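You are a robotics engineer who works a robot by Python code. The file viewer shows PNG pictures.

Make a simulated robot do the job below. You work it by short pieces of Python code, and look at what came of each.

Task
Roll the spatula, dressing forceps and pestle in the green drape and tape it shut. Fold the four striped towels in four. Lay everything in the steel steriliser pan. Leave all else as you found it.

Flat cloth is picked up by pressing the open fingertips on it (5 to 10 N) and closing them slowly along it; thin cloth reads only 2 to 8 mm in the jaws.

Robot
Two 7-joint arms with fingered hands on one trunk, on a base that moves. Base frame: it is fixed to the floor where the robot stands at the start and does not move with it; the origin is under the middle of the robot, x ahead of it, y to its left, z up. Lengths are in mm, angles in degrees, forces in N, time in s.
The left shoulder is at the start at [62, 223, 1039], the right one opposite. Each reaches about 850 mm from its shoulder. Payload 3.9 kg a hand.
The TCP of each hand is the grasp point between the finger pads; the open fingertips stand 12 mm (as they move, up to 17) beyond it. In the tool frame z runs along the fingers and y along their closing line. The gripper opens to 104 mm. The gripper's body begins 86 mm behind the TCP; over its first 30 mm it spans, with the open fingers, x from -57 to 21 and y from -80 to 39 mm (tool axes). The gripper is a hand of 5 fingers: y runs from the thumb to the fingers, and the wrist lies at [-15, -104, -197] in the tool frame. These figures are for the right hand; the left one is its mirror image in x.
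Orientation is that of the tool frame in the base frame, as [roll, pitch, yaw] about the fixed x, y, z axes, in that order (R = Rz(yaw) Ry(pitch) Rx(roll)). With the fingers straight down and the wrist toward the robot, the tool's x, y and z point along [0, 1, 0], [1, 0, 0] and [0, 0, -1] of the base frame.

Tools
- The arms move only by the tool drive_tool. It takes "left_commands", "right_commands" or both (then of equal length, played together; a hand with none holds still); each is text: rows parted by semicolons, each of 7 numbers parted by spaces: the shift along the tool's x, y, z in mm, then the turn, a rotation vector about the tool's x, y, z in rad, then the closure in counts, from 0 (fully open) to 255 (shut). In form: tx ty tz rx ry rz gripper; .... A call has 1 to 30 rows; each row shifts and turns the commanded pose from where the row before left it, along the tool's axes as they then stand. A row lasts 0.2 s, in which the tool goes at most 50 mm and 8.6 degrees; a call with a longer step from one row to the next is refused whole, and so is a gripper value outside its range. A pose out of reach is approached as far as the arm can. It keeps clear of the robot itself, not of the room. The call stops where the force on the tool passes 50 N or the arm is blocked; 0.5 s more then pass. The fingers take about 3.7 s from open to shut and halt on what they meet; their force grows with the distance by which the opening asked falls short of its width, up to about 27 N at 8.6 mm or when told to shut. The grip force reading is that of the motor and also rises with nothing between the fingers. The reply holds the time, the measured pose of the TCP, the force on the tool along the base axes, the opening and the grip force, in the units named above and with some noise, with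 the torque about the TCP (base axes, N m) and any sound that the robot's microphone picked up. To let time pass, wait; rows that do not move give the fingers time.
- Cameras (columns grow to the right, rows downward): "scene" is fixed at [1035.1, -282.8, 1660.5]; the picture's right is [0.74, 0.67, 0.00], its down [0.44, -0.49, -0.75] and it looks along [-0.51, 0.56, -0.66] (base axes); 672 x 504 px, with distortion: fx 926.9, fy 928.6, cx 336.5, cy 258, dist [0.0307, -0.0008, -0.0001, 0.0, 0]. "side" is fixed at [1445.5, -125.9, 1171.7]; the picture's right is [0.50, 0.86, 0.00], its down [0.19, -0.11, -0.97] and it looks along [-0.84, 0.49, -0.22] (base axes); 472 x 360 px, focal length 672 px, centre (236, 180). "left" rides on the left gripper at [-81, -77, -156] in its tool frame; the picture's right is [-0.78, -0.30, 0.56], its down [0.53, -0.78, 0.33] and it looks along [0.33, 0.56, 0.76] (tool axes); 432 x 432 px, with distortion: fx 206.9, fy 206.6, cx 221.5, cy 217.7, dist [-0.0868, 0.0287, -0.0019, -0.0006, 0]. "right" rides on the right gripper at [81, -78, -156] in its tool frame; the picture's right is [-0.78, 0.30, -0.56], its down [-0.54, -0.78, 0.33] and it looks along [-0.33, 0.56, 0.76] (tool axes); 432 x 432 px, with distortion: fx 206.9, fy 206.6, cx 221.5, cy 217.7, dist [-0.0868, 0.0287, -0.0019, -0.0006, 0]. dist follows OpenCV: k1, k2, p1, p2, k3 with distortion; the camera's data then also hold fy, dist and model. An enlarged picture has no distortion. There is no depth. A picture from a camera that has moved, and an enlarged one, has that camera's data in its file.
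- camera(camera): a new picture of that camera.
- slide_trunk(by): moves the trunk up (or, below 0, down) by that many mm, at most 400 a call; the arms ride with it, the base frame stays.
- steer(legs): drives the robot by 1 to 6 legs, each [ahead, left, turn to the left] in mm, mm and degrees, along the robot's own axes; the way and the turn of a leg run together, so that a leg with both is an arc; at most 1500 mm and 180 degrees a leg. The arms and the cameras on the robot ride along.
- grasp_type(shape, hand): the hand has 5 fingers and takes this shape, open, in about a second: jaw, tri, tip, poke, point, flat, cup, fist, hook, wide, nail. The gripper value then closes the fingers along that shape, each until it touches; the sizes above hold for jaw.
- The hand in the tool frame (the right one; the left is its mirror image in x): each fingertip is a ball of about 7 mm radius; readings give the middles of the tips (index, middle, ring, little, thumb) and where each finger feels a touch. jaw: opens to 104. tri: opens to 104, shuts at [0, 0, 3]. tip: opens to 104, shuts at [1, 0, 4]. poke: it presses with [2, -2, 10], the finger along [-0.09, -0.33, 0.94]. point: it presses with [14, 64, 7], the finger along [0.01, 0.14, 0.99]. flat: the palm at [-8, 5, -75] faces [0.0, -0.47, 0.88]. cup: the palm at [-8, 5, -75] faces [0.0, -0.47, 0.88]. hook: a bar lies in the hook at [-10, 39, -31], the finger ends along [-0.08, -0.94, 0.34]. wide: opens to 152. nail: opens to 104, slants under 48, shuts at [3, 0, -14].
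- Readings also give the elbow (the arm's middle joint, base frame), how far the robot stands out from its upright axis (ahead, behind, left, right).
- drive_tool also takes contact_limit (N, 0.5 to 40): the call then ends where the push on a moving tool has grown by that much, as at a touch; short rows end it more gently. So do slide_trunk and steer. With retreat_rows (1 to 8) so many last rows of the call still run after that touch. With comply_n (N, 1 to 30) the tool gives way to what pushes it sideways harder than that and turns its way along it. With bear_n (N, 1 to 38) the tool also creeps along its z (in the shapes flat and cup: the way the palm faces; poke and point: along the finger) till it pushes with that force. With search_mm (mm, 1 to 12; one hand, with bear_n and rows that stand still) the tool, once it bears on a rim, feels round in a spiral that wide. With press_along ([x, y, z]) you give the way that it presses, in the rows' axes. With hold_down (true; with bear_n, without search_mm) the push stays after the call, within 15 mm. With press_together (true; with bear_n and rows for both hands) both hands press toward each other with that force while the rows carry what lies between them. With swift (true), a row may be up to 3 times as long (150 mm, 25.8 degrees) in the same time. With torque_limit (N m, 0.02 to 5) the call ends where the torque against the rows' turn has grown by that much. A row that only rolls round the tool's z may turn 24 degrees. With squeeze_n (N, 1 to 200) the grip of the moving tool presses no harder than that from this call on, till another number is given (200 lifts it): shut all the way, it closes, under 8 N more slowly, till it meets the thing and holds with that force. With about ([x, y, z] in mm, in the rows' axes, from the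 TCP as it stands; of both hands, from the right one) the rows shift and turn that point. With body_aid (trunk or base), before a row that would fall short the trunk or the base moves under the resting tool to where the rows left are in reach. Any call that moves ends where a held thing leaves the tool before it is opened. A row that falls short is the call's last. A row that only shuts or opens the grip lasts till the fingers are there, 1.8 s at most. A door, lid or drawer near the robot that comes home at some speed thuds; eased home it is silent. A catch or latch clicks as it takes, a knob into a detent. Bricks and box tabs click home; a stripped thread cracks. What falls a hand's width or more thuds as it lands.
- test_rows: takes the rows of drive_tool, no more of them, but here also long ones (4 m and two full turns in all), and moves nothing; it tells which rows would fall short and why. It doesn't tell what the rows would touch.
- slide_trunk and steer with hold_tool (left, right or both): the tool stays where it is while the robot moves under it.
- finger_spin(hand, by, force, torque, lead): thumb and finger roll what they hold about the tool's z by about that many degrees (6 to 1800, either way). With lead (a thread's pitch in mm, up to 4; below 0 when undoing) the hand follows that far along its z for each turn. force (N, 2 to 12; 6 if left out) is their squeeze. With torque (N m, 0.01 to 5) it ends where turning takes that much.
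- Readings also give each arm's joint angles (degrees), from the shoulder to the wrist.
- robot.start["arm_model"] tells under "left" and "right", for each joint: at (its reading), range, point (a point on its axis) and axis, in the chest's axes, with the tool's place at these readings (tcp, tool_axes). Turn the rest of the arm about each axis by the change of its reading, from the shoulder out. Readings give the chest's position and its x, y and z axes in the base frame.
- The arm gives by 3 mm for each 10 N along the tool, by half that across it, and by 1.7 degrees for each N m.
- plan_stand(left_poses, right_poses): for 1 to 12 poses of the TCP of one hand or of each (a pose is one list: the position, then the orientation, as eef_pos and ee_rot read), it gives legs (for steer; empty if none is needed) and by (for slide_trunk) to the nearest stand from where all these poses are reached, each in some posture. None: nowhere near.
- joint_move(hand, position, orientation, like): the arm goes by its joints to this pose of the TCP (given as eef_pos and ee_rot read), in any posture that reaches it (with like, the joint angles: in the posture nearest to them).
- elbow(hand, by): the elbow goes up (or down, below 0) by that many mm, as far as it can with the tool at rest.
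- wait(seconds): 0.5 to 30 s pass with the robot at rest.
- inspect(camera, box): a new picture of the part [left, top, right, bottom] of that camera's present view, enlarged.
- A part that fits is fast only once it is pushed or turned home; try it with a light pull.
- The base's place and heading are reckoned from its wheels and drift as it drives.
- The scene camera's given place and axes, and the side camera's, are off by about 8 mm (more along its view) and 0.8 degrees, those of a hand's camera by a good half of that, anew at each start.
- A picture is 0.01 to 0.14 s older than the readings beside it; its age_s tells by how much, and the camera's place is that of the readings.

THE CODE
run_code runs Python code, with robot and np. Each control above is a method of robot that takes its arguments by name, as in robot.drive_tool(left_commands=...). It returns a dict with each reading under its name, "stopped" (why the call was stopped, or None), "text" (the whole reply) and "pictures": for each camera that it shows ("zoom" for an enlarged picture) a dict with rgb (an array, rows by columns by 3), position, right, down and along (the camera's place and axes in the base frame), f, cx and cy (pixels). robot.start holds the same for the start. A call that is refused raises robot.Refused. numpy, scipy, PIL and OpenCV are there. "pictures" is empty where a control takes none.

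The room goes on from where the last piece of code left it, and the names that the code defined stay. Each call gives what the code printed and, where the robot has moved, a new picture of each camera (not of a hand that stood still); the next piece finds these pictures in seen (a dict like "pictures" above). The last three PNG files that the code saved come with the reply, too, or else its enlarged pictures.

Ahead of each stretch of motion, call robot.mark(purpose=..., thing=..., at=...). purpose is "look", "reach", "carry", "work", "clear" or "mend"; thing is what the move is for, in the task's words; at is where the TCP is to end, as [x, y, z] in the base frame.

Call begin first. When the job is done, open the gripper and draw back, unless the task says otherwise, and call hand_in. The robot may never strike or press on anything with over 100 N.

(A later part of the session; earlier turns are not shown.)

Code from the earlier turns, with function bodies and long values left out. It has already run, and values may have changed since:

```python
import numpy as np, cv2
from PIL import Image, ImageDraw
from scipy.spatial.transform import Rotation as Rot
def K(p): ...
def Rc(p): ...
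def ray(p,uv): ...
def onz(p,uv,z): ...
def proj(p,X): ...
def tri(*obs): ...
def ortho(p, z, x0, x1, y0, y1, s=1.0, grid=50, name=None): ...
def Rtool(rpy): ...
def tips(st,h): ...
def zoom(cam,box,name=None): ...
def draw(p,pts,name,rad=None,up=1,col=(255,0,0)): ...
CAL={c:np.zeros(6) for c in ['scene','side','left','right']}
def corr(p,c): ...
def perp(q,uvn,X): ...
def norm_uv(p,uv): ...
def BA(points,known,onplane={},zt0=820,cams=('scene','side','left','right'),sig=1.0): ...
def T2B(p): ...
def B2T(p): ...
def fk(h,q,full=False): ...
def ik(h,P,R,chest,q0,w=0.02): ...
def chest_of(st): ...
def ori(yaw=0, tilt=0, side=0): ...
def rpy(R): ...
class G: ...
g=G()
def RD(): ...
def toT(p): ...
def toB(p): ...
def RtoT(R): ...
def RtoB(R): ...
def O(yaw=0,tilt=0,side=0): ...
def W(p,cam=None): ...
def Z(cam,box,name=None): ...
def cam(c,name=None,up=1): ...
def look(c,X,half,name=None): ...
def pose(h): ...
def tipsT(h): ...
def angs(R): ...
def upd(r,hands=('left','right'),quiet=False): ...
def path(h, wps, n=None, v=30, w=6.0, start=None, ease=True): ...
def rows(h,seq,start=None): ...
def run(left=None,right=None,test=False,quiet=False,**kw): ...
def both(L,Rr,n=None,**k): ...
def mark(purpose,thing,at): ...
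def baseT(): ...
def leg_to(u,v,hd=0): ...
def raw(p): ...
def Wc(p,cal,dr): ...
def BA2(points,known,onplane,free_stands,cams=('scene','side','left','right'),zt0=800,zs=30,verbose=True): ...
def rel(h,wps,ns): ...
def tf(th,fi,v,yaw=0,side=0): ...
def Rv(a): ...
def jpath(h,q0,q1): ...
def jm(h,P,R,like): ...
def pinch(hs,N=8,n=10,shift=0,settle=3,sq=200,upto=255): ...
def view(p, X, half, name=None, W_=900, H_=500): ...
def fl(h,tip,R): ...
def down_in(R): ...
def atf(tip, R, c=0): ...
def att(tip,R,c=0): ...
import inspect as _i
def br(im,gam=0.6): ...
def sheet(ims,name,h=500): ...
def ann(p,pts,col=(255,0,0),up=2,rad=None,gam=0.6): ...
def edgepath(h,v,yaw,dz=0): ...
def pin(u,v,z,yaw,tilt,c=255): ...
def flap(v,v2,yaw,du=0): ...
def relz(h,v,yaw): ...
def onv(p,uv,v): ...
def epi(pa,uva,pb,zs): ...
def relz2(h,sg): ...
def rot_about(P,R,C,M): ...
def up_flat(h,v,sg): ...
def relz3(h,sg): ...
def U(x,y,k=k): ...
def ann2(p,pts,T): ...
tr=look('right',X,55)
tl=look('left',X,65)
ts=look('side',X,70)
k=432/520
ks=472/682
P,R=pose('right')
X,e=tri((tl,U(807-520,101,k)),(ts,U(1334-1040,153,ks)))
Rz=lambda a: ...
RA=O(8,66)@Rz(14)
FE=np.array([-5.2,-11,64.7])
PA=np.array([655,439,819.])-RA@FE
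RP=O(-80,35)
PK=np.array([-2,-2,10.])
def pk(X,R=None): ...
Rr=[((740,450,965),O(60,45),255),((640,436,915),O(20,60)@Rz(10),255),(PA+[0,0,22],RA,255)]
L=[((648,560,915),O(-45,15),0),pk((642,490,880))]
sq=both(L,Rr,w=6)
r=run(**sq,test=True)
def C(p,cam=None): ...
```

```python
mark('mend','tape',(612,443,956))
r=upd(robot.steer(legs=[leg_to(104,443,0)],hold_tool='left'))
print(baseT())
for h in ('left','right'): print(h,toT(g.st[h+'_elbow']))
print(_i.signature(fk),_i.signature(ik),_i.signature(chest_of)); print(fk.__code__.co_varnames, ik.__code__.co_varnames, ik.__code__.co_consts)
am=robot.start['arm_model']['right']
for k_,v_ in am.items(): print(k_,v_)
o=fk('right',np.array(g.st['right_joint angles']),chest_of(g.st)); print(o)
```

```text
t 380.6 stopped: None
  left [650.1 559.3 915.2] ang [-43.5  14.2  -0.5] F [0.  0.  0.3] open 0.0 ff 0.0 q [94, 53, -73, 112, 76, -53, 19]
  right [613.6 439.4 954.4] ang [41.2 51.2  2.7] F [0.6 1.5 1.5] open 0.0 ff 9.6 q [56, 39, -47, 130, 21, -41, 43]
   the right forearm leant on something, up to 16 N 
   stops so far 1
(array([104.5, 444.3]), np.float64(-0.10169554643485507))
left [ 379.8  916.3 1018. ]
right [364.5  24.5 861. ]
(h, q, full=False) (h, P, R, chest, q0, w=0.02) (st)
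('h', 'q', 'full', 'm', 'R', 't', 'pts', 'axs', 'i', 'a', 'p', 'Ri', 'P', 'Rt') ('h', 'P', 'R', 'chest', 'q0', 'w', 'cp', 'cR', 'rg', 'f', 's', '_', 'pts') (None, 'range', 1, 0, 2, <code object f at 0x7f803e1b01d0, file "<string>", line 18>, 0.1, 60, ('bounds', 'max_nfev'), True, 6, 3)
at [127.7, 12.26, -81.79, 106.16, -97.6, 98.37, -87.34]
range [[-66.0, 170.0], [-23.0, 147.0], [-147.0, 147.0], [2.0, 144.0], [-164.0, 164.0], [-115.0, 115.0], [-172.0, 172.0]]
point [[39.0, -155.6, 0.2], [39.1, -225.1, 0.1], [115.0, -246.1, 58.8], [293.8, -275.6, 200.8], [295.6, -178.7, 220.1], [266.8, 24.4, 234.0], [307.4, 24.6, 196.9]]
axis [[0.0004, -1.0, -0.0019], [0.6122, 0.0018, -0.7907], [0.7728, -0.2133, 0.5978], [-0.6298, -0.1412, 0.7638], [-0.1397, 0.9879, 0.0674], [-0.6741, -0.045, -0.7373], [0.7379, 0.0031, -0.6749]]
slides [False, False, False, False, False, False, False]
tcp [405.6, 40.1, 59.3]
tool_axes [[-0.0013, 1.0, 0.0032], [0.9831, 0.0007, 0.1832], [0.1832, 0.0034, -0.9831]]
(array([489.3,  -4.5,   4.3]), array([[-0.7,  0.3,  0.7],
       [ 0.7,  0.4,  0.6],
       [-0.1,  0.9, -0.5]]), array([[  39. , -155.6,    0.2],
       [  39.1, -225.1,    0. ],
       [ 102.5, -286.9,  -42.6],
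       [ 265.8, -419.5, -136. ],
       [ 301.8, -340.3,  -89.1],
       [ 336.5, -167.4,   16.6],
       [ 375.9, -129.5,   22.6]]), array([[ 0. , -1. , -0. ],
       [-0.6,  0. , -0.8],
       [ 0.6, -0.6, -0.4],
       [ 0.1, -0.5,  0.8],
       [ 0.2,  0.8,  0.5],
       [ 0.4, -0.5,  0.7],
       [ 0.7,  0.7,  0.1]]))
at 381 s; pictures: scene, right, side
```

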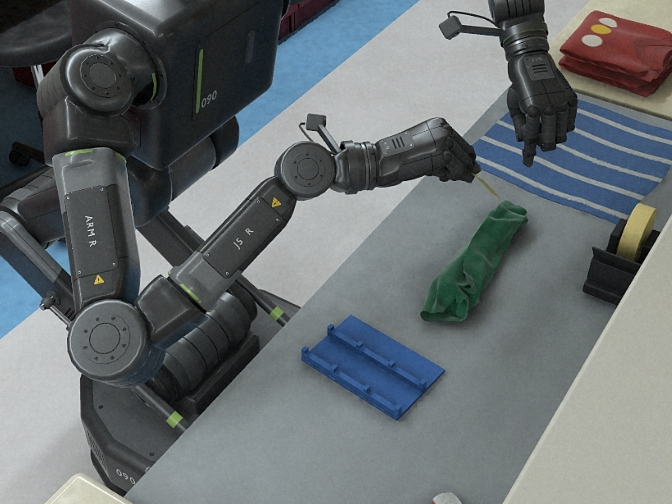

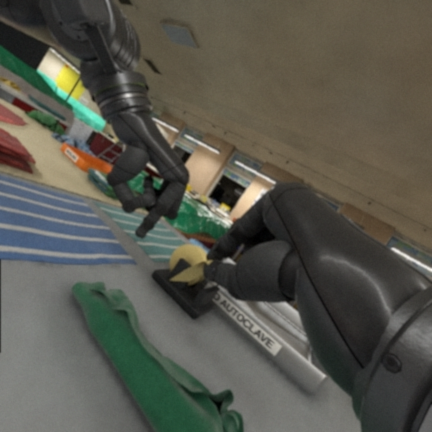

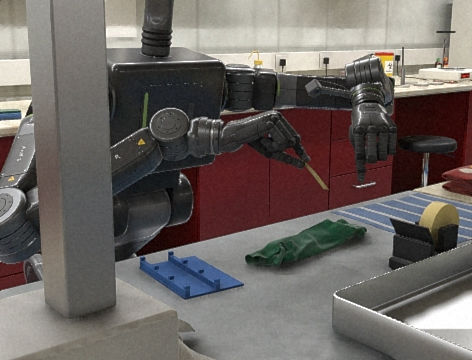

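```python
def armpts(h,q):
    cp,cR=chest_of(g.st); o=fk(h,np.array(q,float),True); cR=np.array(cR)
    return np.array([toT(cp+cR@p) for p in o[2]])
print(armpts('right',g.st['right_joint angles'])[[1,3,5]],toT(g.st['right_elbow']))
def boxd(X):
    d1=np.hypot(max(481-X[0],0),max(X[2]-800,0))
    d2=np.linalg.norm([max(455-X[0],0),max(X[1]+105,0),max(X[2]-905,0)])
    return min(d1,d2)
def elb(sq,step=2,show=True):
    out={}
    for h,s in sq.items():
        q=np.array(g.st[h+'_joint angles'],float); best=(1e9,None,None); emax=0
        for i,(P,R,c) in enumerate(s):
            if i%step and i<len(s)-1: continue
            q,e,_=ik(h,toB(P),RtoB(R),chest_of(g.st),q); A=armpts(h,q); emax=max(emax,e)
            for t in (0,.33,.66,1):
                X=A[3]*(1-t)+A[5]*t; d=boxd(X)-(66 if t==0 else 50)
                if d<best[0]: best=(d,i,np.round(X))
        out[h]=best[0]
        if show: print(h,'arm clearance %.0f at row %d'%best[:2],best[2],'| end elbow',np.round(A[3]),'q',np.round(q),'ikerr %.1f'%emax)
    return min(out.values())
def go(sq,minclear=25,**kw):
    c=elb(sq); r=robot.test_rows(**{h+'_commands':rows(h,s[::-1][::max(1,int(np.ceil(len(s)/30)))][::-1]) for h,s in sq.items()})
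    ok='every row is in reach' in r['text']
    if not ok: print(r['text'][:600])
    if ok and c>minclear: return run(**sq,**kw)
    print('NOT RUN')
Rr=[((604,434,915),O(18,61)@Rz(10),255),(PA+[0,0,20],RA,255)]
L=[pk((644,492,880))]
sq=both(L,Rr,w=6)
mark('carry','tape',PA)
if go(sq):
    X=np.array([635,438,835])
    tr=look('right',X,60); tl=look('left',X,65); ts=look('side',X,70); tc=look('scene',X,70)
    sheet([ann(tr,[]),ann(tl,[])],'a.png',700); sheet([ann(ts,[]),ann(tc,[])],'b.png',560)
    print(toT(g.st['right_elbow']))
```

```text
[[ 168.8  218.5 1036. ]
 [ 365.4   23.5  859.8]
 [ 464.2  275.3  996.3]] [364.5  24.5 861. ]
left arm clearance 42 at row 9 [389. 830. 857.] | end elbow [389. 830. 857.] q [ 58.  32. -31.  94. 102. -65. -45.] ikerr 0.0
right arm clearance 61 at row 0 [365.  30. 852.] | end elbow [260. 170. 724.] q [ 25.  11. -56. 123. -68. -63.  75.] ikerr 0.0
t 383.7 stopped: None
  left [644.6 497.3 890.1] ang [-80.2  35.    0.2] F [ 0.1 -0.1  0.3] open 0.0 ff 0.0 q [73, 44, -58, 94, 122, -48, -53]
  right [600.1 433.6 876.4] ang [-23.6  62.3  28.9] F [1.2 1.9 1.3] open 0.0 ff 8.9 q [21, 9, -52, 124, -68, -58, 73]
   left joints allow a turn about the tool's z of [140.0, -20.0]
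   right joints allow a turn about the tool's z of [30.0, -260.0]
   stops so far 1
[236.1 183.8 718. ]
at 384 s; pictures: scene, right, left, side, a.png, b.png
```

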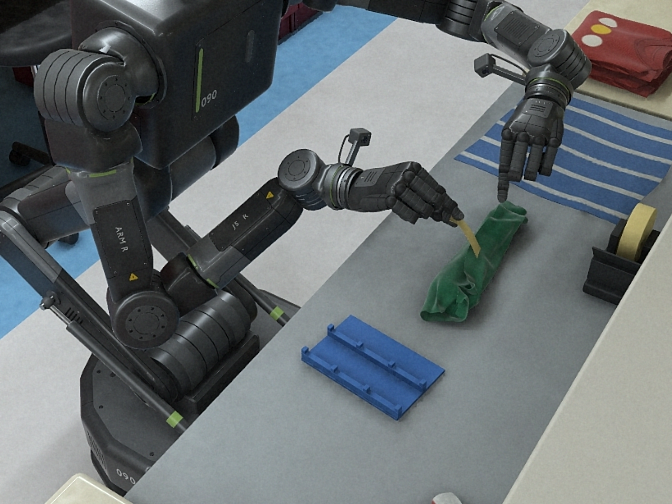

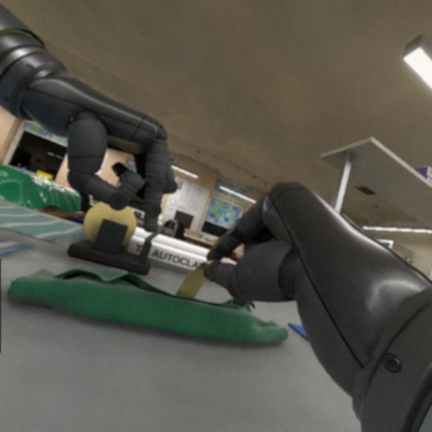

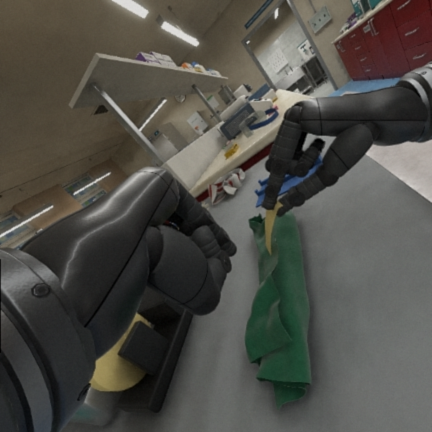

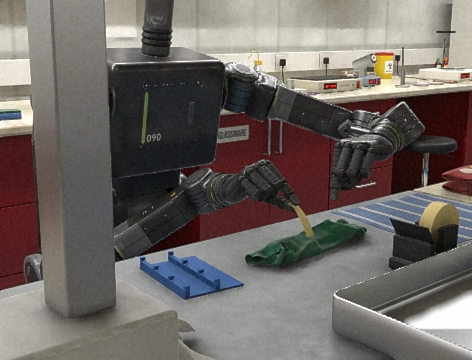

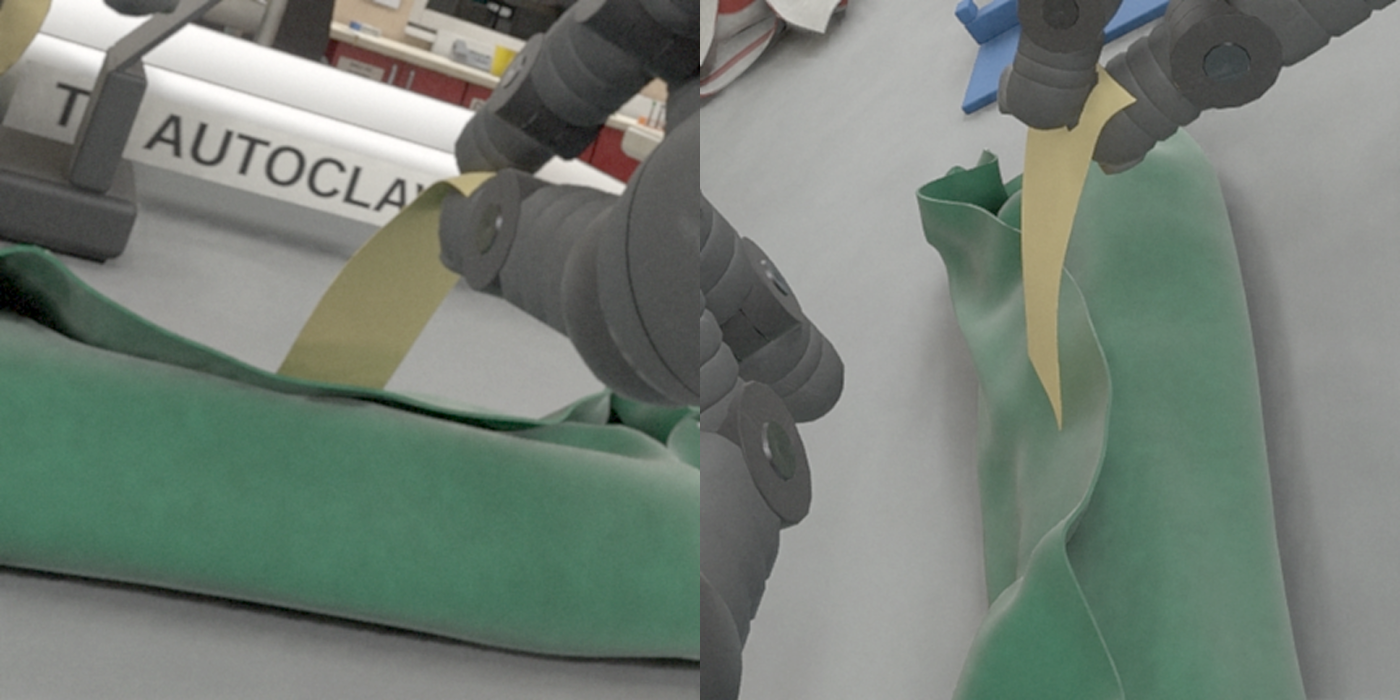

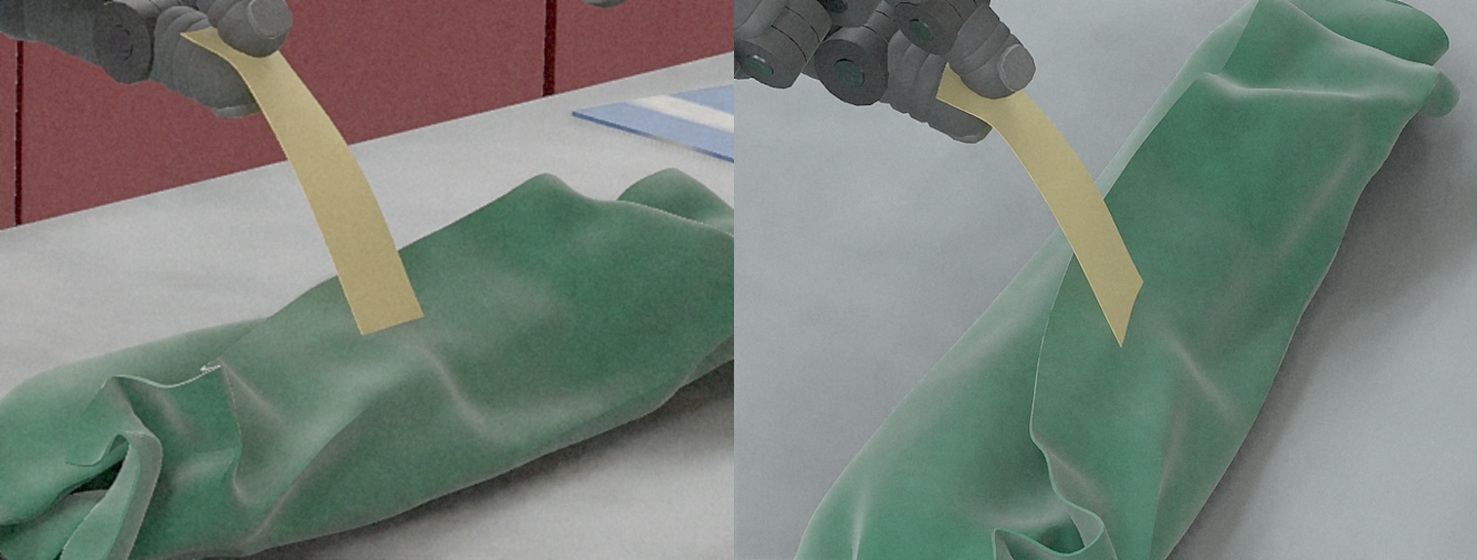

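```python
k=432/700; ks=472/734; kc=672/743
print('left corner',tri((tl,U(1060-700,430,k)),(ts,U(424,317,ks)),(tc,U(1143-734,282,kc))))
print('right corner',tri((tl,U(1029-700,354,k)),(ts,U(362,334,ks)),(tc,U(1121-734,346,kc))))
print('held l',tri((tl,U(1136-700,101,k)),(tr,U(497,174,k))))
print('held r',tri((tl,U(1099-700,67,k)),(ts,U(180,33,ks)),(tc,U(937-734,98,kc))))
print('seam bump',tri((tl,U(1066-700,540,k)),(ts,U(548,174,ks)),(tc,U(1200-734,75,kc))))
print(tipsT('right')[[0,4]]); print(tipsT('left'))
# seam: intersect left-camera rays with side-camera silhouette
S=np.array([(262,317),(300,291),(335,277),(400,251),(450,226),(500,198),(548,174)])
Sd=np.array([np.interp(np.linspace(0,len(S)-1,120),np.arange(len(S)),S[:,i]) for i in (0,1)]).T
for a in [(1085,300),(1101,350),(1111,400),(1104,460),(1085,505)]:
    c=[tri((tl,U(a[0]-700,a[1],k)),(ts,U(*b,ks))) for b in Sd]; i=np.argmin([x[1].sum() for x in c]); print(a,c[i])
```

```text
left corner (array([637.1, 452.2, 825.5]), array([0.3, 0.1, 0.2]))
right corner (array([642.9, 429.2, 828. ]), array([0.2, 0.1, 0.3]))
held l (array([592.2, 439.5, 872.9]), array([1.4, 1.4]))
held r (array([596.9, 426.7, 876. ]), array([1.6, 2.4, 1.1]))
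seam bump (array([625. , 499.1, 843.1]), array([1.1, 0.5, 0.7]))
[[606.9 434.6 880. ]
 [601.6 433.5 869.7]]
[[643.  495.6 887.9]
 [647.9 529.6 926.6]
 [662.7 537.4 930.6]
 [673.5 546.2 935.5]
 [633.7 522.9 921.6]]
(1085, 300) (array([626.9, 427.1, 832.4]), array([0., 0.]))
(1101, 350) (array([623.5, 444.5, 832.7]), array([0., 0.]))
(1111, 400) (array([621.6, 459.4, 833. ]), array([0.1, 0.1]))
(1104, 460) (array([621.6, 476.7, 836. ]), array([0., 0.]))
(1085, 505) (array([623. , 489.2, 839.7]), array([0.1, 0.1]))
at 384 s; pictures: none, as the robot has not moved
```

```python
def pinchat(X,R): return (np.array(X,float)-R@np.array([0,0,4.5]),R,255)
RA2=Rv(4)@RA
Rr=[pinchat((615,434,871),RA),pinchat((613,434,857),RA),pinchat((601,434,842),RA2)]
L=[pk((645,470,868)),pk((644,442,848))]
sq=both(L,Rr,n=13)
mark('work','tape',(600,434,842))
if go(sq):
    X=np.array([635,438,830])
    tr=look('right',X,55); tl=look('left',X,60); ts=look('side',X,60); tc=look('scene',X,60)
    sheet([ann(tr,[]),ann(tl,[])],'a.png',700); sheet([ann(ts,[]),ann(tc,[])],'b.png',560)
    print(tipsT('right')[[0,4]]); print(tipsT('left')[0])
```

```text
left arm clearance 30 at row 12 [395. 803. 843.] | end elbow [395. 803. 843.] q [ 57.  27. -36.  93.  97. -60. -45.] ikerr 0.0
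right arm clearance 52 at row 8 [384. 413. 831.] | end elbow [239. 158. 722.] q [ 22.  14. -57. 117. -79. -60.  88.] ikerr 0.0
t 386.8 stopped: None
  left [645.8 446.  856.4] ang [-79.8  35.2  -0.4] F [ 0.3 -0.   0. ] open 0.0 ff 0.0 q [72, 38, -62, 93, 118, -42, -52]
  right [597.2 433.  844. ] ang [-26.9  66.2  32.1] F [1.4 1.8 1.4] open 0.0 ff 9.1 q [18, 11, -53, 118, -81, -56, 87]
   left joints allow a turn about the tool's z of [140.0, -20.0]
   right joints allow a turn about the tool's z of [40.0, -250.0]
   stops so far 1
[[603.7 434.  848.1]
 [599.1 432.8 837.4]]
[644.2 444.3 854.2]
at 387 s; pictures: scene, right, left, side, a.png, b.png
```

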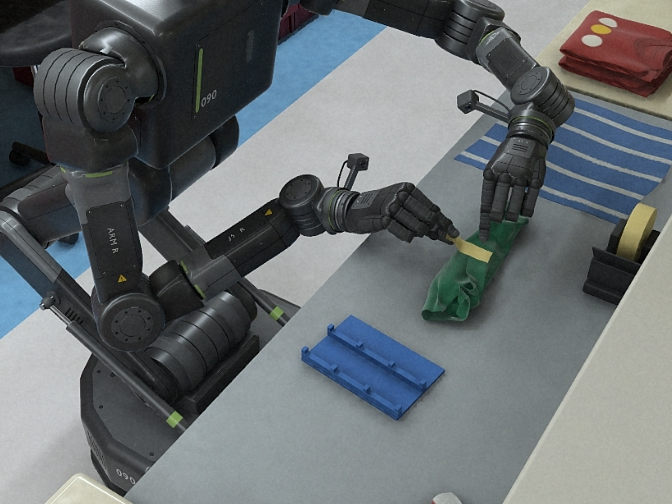

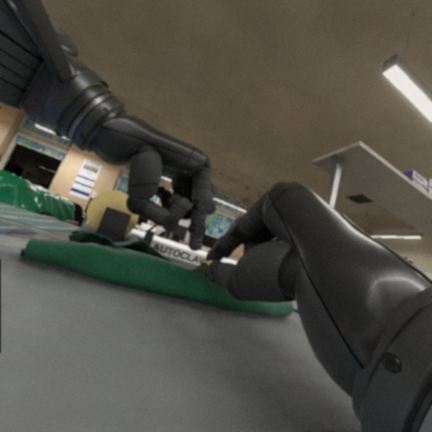

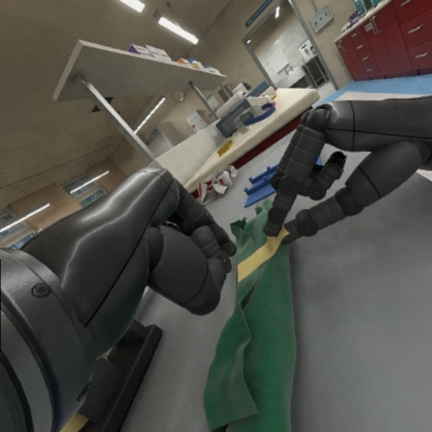

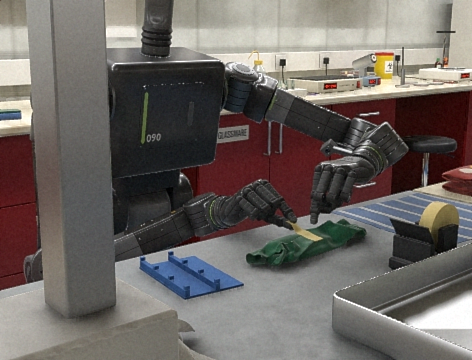

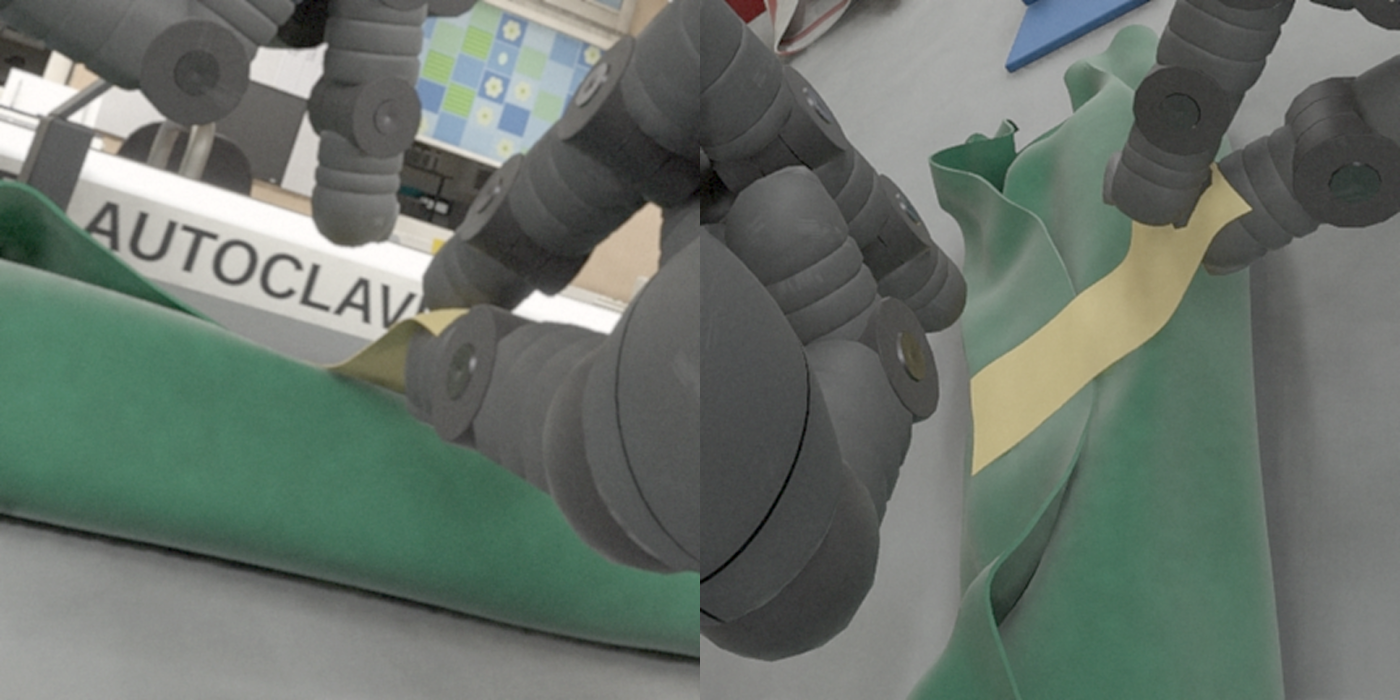

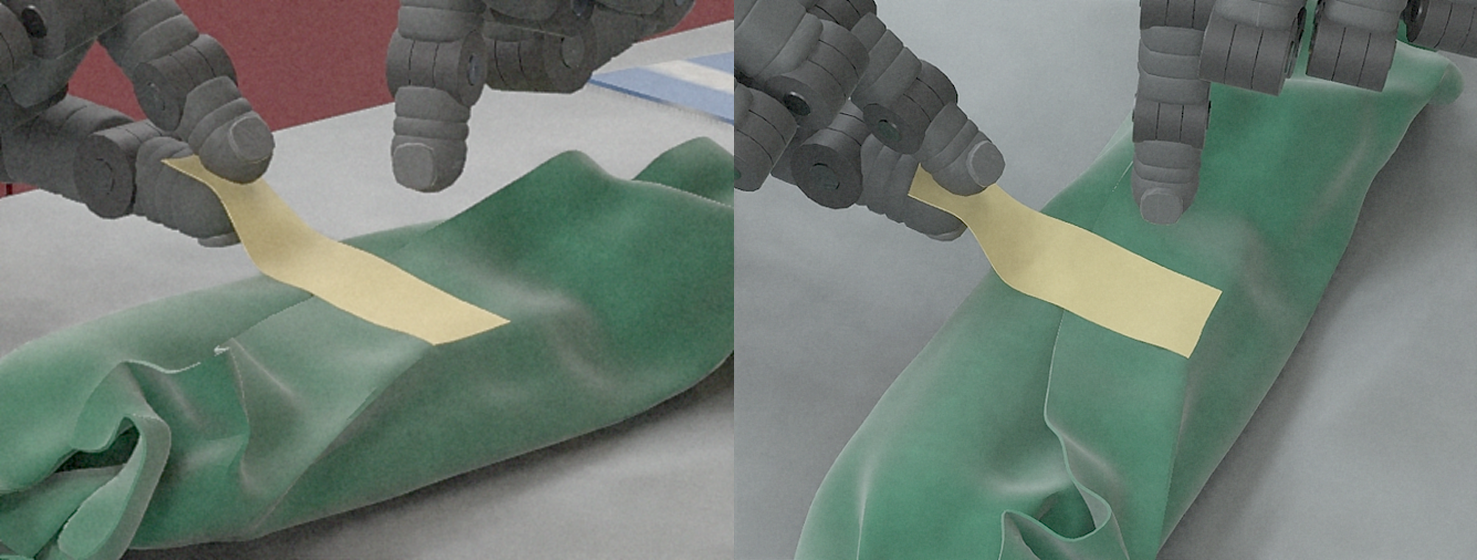

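```python
print('left corner',tri((tl,U(973-700,475,k)),(ts,U(510,322,ks)),(tc,U(1221-734,291,kc))))
print('right corner',tri((tl,U(971-700,379,k)),(ts,U(436,345,ks)),(tc,U(1189-734,357,kc))))
print('seam r',tri((tl,U(1074-700,295,k)),(ts,U(314,296,ks)),(tc,U(1063-734,308,kc))))
print('bend r',tri((tl,U(1124-700,260,k)),(ts,U(264,273,ks)),(tc,U(1006-734,285,kc))))
ortho(tc,826,580,690,390,500,7,10,'a.png')
print(toT(g.st['left_elbow']))
```

```text
left corner (array([653.8, 455.7, 822.8]), array([0.3, 0.2, 0.1]))
right corner (array([657.5, 432. , 824.2]), array([0.4, 0.2, 0.2]))
seam r (array([631. , 427.1, 828.4]), array([0.6, 0.6, 0.2]))
bend r (array([618.9, 425.8, 830.1]), array([0.4, 0.7, 0.4]))
[410.1 852.7 916. ]
at 387 s; pictures: a.png
```

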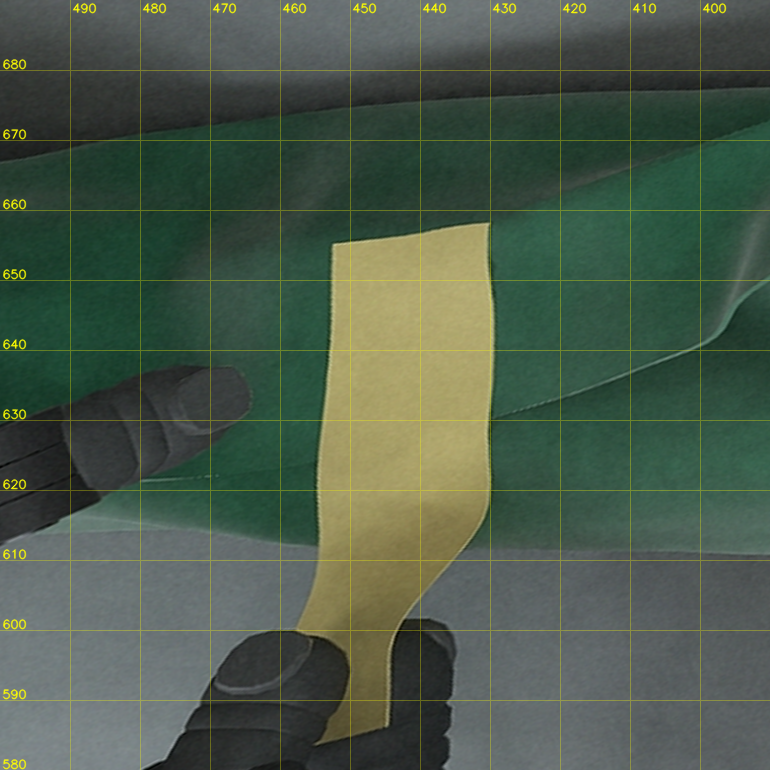

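```python
mark('work','tape',(639,442,826))
s=path('left',[pk((639,442,836))],n=4)+path('left',[pk((639,442,808))],n=9,start=pk((639,442,836)),ease=False)
run(left=s,contact_limit=6)
print(tipsT('left')[0], toT(g.st['left_elbow']))
P,R=pose('right')
mark('clear','tape',P+[-22,0,2])
s=rel('right',[(P+[0,0,1],Rv(-3)@R,222),[(P+[-24,0,4],Rv(-10)@R,205)]],[4,6])
run(right=s)
X=np.array([628,440,828])
tr=look('right',X,55); tl=look('left',X,60); ts=look('side',X,60); tc=look('scene',X,60)
sheet([ann(tr,[]),ann(tl,[])],'a.png',700); sheet([ann(ts,[]),ann(tc,[])],'b.png',560)
print(tipsT('right')[[0,4]]); print(tipsT('left')[0],RtoT(np.array(g.st['left_wrist_force'])))
```

```text
t 389.9 stopped: None
  left [639.9 446.2 820.1] ang [-80.1  35.2   0.2] F [ 0.1 -0.2  4.2] open 0.0 ff 0.0 q [67, 38, -62, 92, 117, -41, -56]
   left joints allow a turn about the tool's z of [140.0, -20.0]
   stops so far 1
[638.7 444.2 817.9] [399.8 851.3 896. ]
t 392.6 stopped: None
  right [573.  433.7 847.9] ang [-19.6  56.8  23.9] F [0.9 1.6 0.9] open 18.3 ff 0.2 q [16, 9, -53, 126, -67, -61, 69]
   right joints allow a turn about the tool's z of [30.0, -280.0]
   stops so far 1
[[585.6 430.9 860.6]
 [567.  437.4 831.4]]
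[638.3 442.9 818.4] [ 0.5 -0.1  4.2]
at 393 s; pictures: scene, right, left, side, a.png, b.png
```

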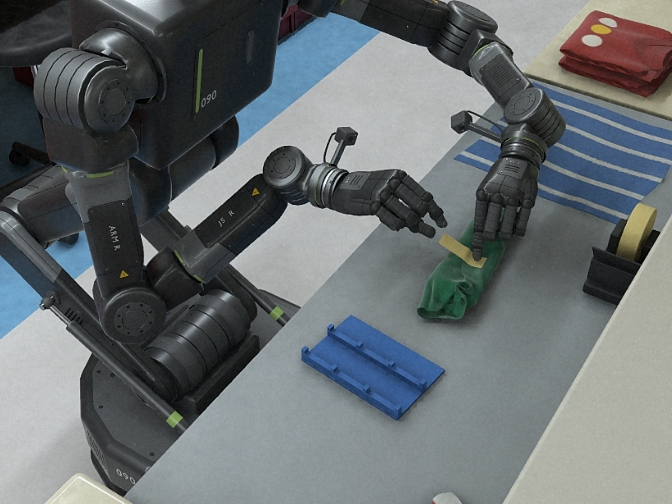

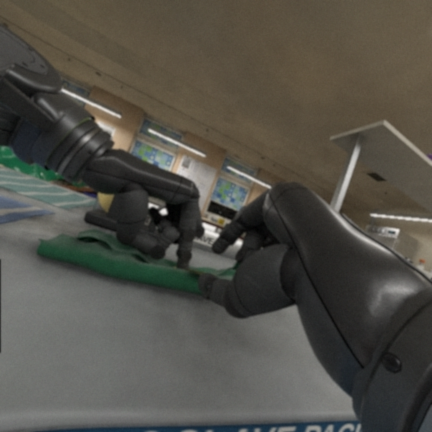

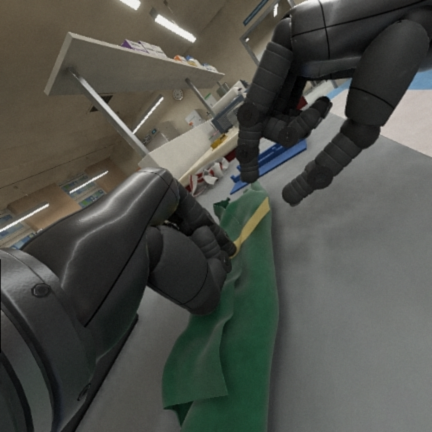

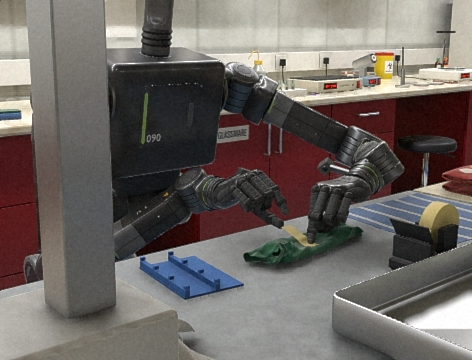

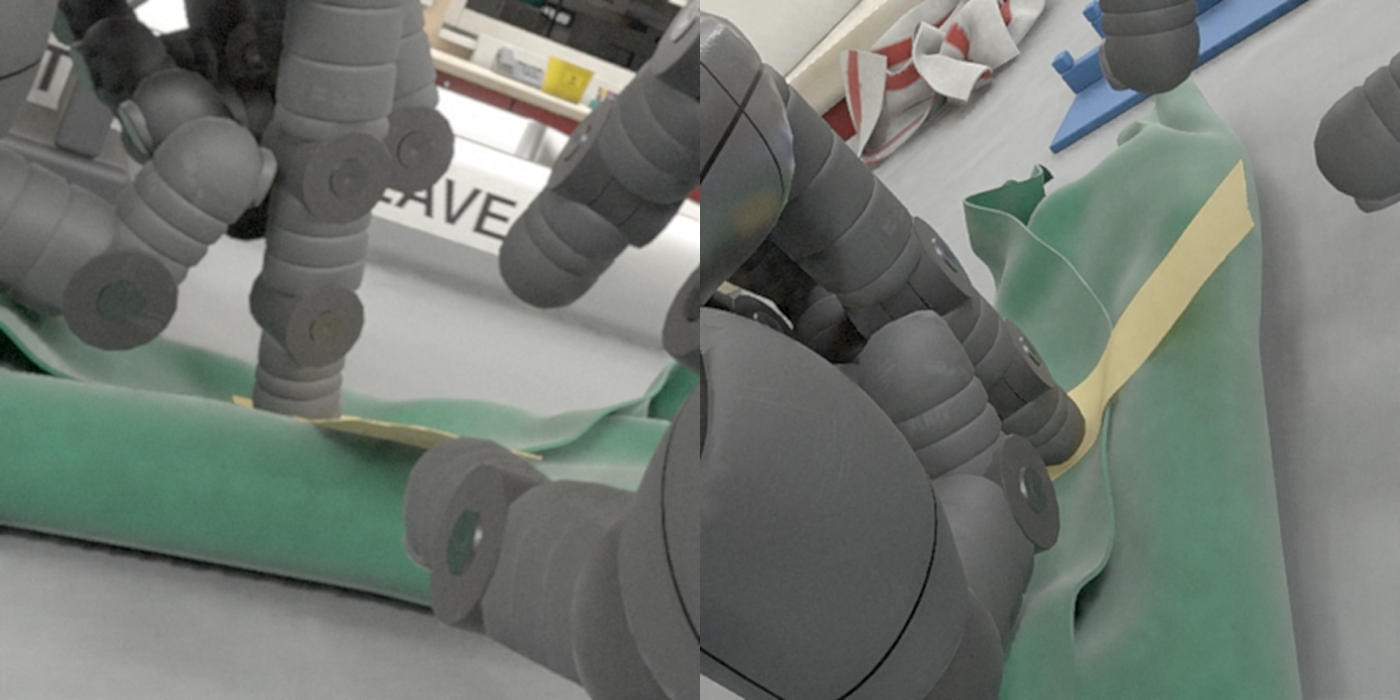

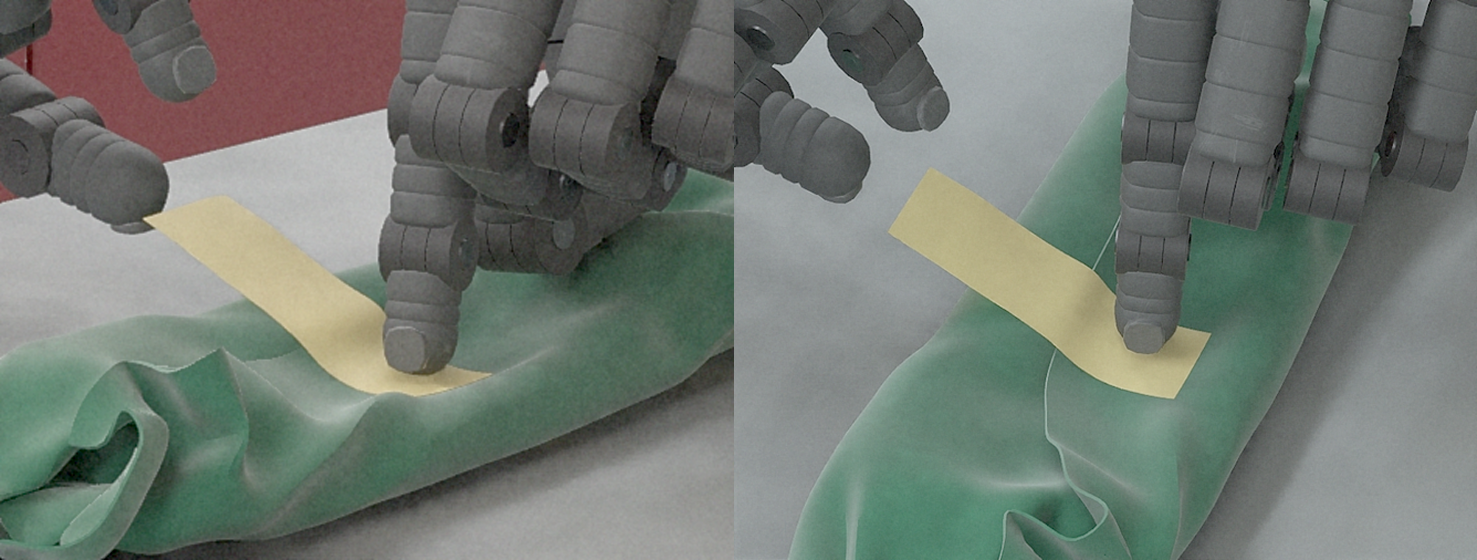

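```python
print('end r',tri((tl,U(1242-700,160,k)),(ts,U(142,218,ks)),(tc,U(889-734,233,kc))))
print('end l',tri((tl,U(1254-700,225,k)),(ts,U(222,196,ks)),(tc,U(934-734,168,kc))))
print('seam r',tri((tl,U(1112-700,330,k)),(ts,U(305,348,ks)),(tc,U(1055-734,348,kc))))
print('seam l',tri((ts,U(380,300,ks)),(tc,U(1093-734,270,kc))))
print('near bottom',[np.round(onz(tr,U(*a,k),801)) for a in [(100,547),(250,577),(400,602)]])
o1=ortho(tl,815,570,680,390,520,5,10); o2=ortho(tc,815,570,680,390,520,5,10)
Image.fromarray(br(np.hstack([o1,o2]))).save('a.png'); print(tl['position'],tr['position'])
```

```text
end r (array([585.8, 422.8, 833. ]), array([0.4, 0.3, 0.7]))
end l (array([583.5, 446.4, 832.5]), array([0.6, 0.5, 1.1]))
seam r (array([624.9, 425.8, 817.2]), array([1. , 1. , 0.1]))
seam l (array([622. , 449.2, 820.4]), array([0.3, 0.3]))
near bottom [array([593., 473., 801.]), array([594., 452., 801.]), array([597., 429., 801.])]
[537.6 585.5 898.7] [403.8 504.1 880. ]
at 393 s; pictures: a.png
```

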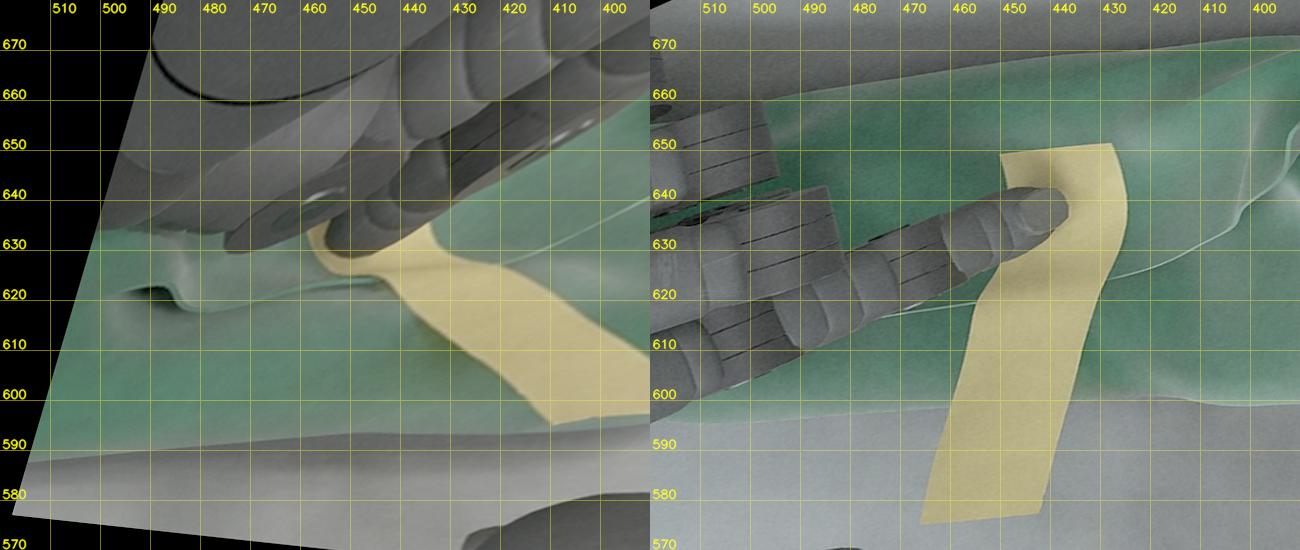

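```python
def tf2(th,fi,v,yaw=0):
    P,R,c=tf(th,fi,v,yaw); s=np.linalg.norm(np.array(fi,float)-np.array(th,float))
    return P,R,float(np.clip((117.3-s)/0.39,0,255))
w1=tf2((578,852),(607,872),435,5); w2=tf2((583,829),(612,843),436,5); w3=tf2((583,816),(612,830),436,5)
print(w3[0],angs(w3[1]),w3[2])
mark('work','tape',w3[0])
sq=dict(right=path('right',[w1,w2,w3],n=13))
if go(sq):
    P,R=pose('right')
    run(right=[(P,R,w3[2])]*4+path('right',[(P+[1.5,0,0],R,w3[2]+22)],n=3)+[(P+[1.5,0,0],R,w3[2]+22)]*3,bear_n=4,press_along=down_in(R),squeeze_n=5)
    X=np.array([615,440,822])
    tr=look('right',X,55); tl=look('left',X,60); ts=look('side',X,60); tc=look('scene',X,60)
    sheet([ann(tr,[]),ann(tl,[])],'a.png',700); sheet([ann(ts,[]),ann(tc,[])],'b.png',560)
    print(tipsT('right')[[0,4]]); print(tipsT('left')[0],RtoT(np.array(g.st['left_wrist_force'])))
```

```text
[596.1 435.9 826. ] [ 5.  25.8 -0. ] 218.1987580097199
right arm clearance 72 at row 10 [362. 275. 826.] | end elbow [327. 206. 749.] q [ 37.   5. -47. 126. -19. -93.  38.] ikerr 0.0
t 395.6 stopped: None
  right [596.6 435.4 826.7] ang [ 5.  26.1  0.2] F [0.6 0.7 0.4] open 14.3 ff 0.1 q [38, 6, -47, 127, -19, -93, 39]
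   right joints allow a turn about the tool's z of [40.0, -270.0]
   stops so far 1
t 398.4 stopped: None
  right [598.1 435.4 823.5] ang [ 5.  26.1 -0. ] F [1.4 1.2 3.8] open 10.4 ff 4.8 q [38, 6, -47, 126, -19, -93, 39]
   left_mean force [-0.57, -0.15, 2.99]
   right_mean force [1.21, 0.94, 4.42]
   right joints allow a turn about the tool's z of [40.0, -270.0]
   stops so far 1
[[608.2 437.5 825.5]
 [592.1 435.  819.4]]
[638.1 442.6 817.8] [-0.9 -0.6  3.4]
at 399 s; pictures: scene, right, side, a.png, b.png
```

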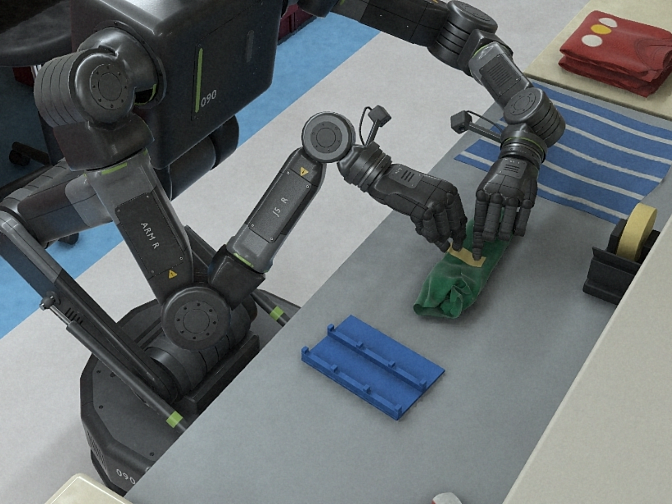

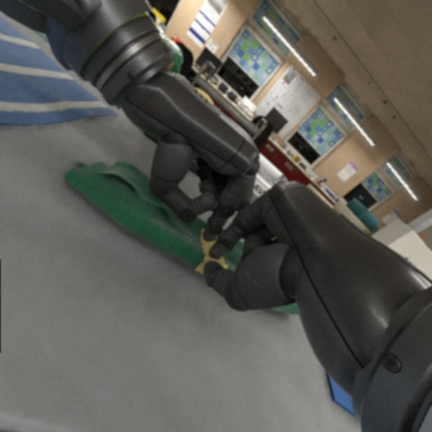

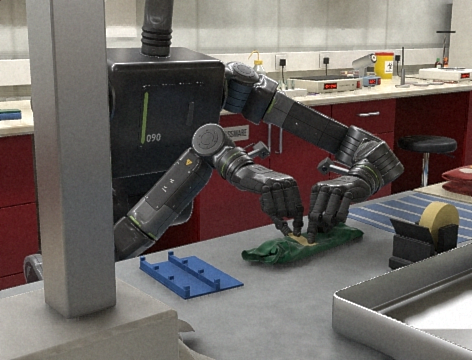

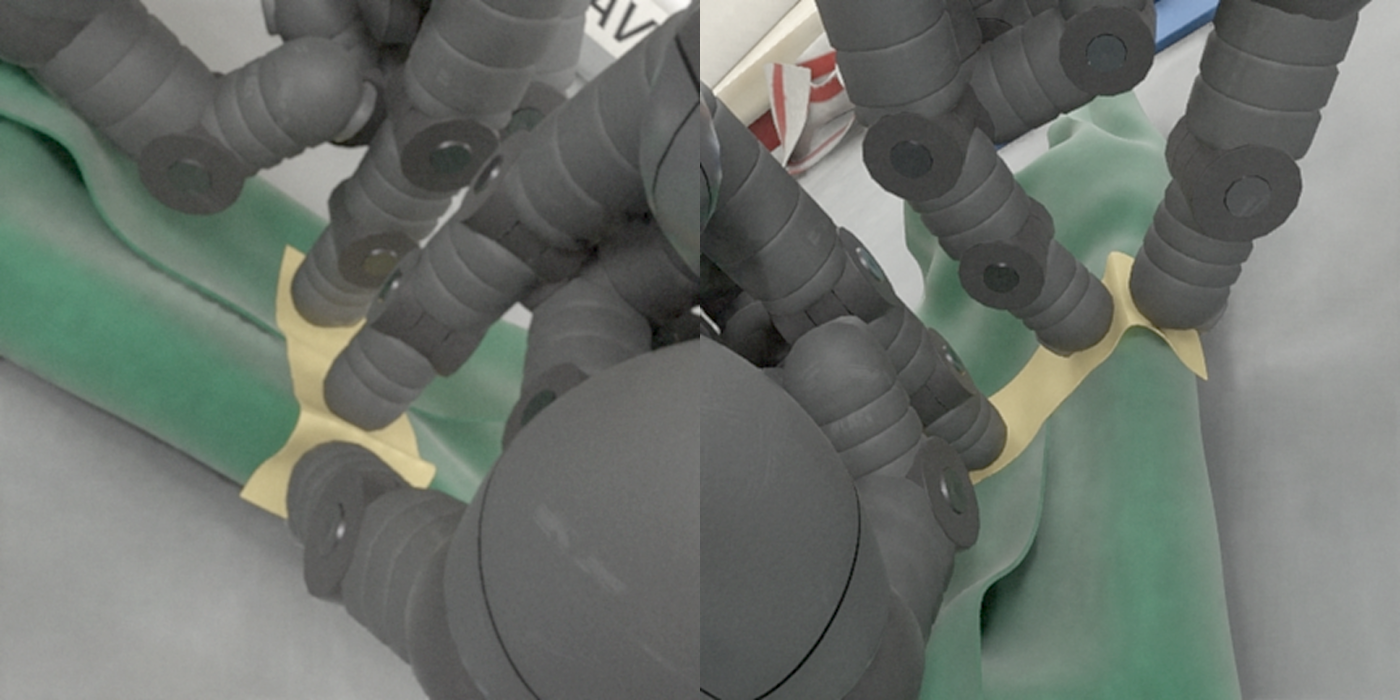

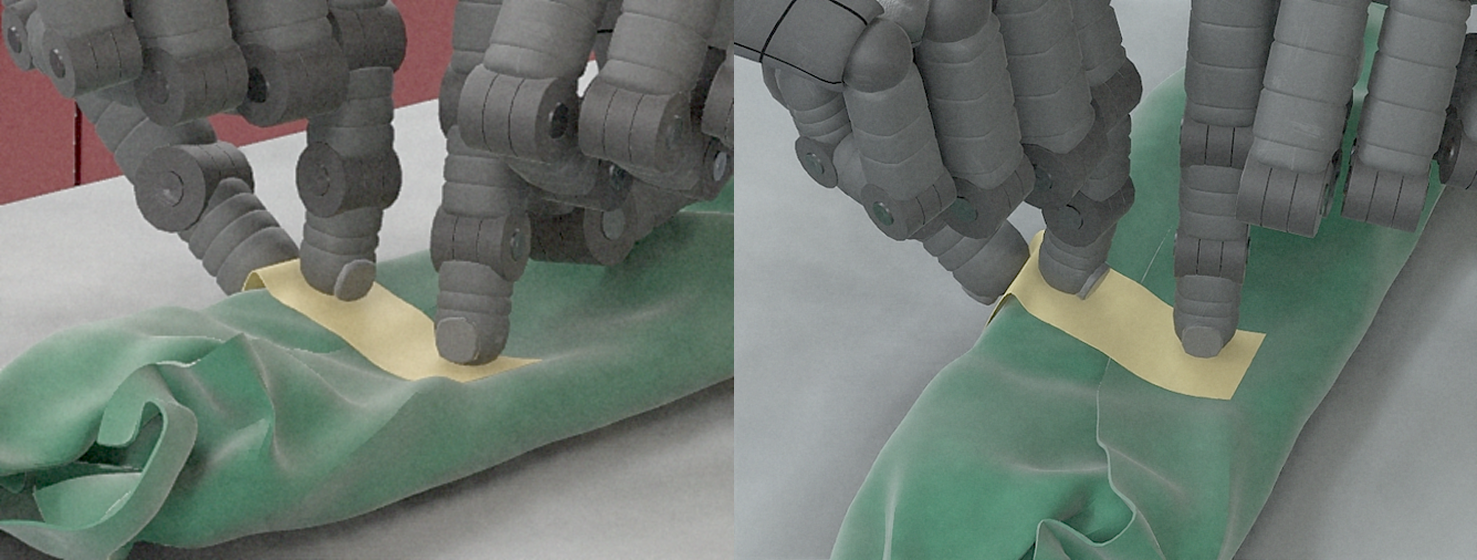

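```python
mark('work','tape',(620,438,826))
wr0=tf2((584,824),(610,834),436,5); wr1=tf2((586,838),(620,838),438,5); wr2=tf2((586,832),(620,829),438,5)
L=[pk((640,442,826)),pk((647,442,826)),pk((647,442,815))]
sq=both(L,[wr0,wr1,wr2],n=9)
run(**sq,quiet=True,squeeze_n=200)
sq={h:[(*pose(h),g.grip[h])]*8 for h in ('left','right')}
run(**sq,bear_n=5)
print(tipsT('right')[[0,4]]); print(tipsT('left')[0])
mark('clear','tape',(590,400,900))
Pr,Rr_=pose('right'); Pl,Rl_=pose('left')
sq=both([(Pl+[0,3,25],Rl_,0),(Pl+[0,70,85],O(-55,15),0)],[(Pr+[-2,0,25],Rr_,190),(Pr+[-10,-55,85],O(10,5),120)])
go(sq)
X=np.array([622,440,822])
tr=look('right',X,60); tl=look('left',X,60); ts=look('side',X,70); tc=look('scene',X,70)
sheet([ann(tr,[]),ann(tl,[])],'a.png',700); sheet([ann(ts,[]),ann(tc,[])],'b.png',560)
```

```text
t 403.7 stopped: None
  left [650.6 446.6 815. ] ang [-79.9  34.9  -0. ] F [0.5 4.  0.5] open 0.0 ff 0.0 q [67, 36, -61, 90, 117, -42, -57]
  right [602.9 435.7 825.5] ang [ 4.4 -5.1  0.2] F [-0.  -3.9  0.6] open 16.5 ff 0.0 q [63, 8, -48, 109, 25, -113, 53]
   left_mean force [0.02, 5.93, 0.0]
   left_touch [[-9.5, 17.7, -37.6], None, None, None, None]
   right_mean force [0.62, -5.95, 1.39]
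   right_touch [[8.2, 34.3, -33.7], None, None, None, None]
   left joints allow a turn about the tool's z of [140.0, -20.0]
   right joints allow a turn about the tool's z of [120.0, -210.0]
   stops so far 1
[[617.2 436.2 820.5]
 [587.3 434.2 824.2]]
[649.  444.3 813.6]
left arm clearance 17 at row 0 [469. 752. 866.] | end elbow [406. 884. 972.] q [ 83.  45. -62. 107.  79. -56.   3.] ikerr 0.0
right arm clearance 155 at row 0 [ 480.  113. 1021.] | end elbow [ 440.   44. 1098.] q [114.  36. -92. 123.  61. -81.  81.] ikerr 0.1
NOT RUN
at 404 s; pictures: scene, right, left, side, a.png, b.png
```

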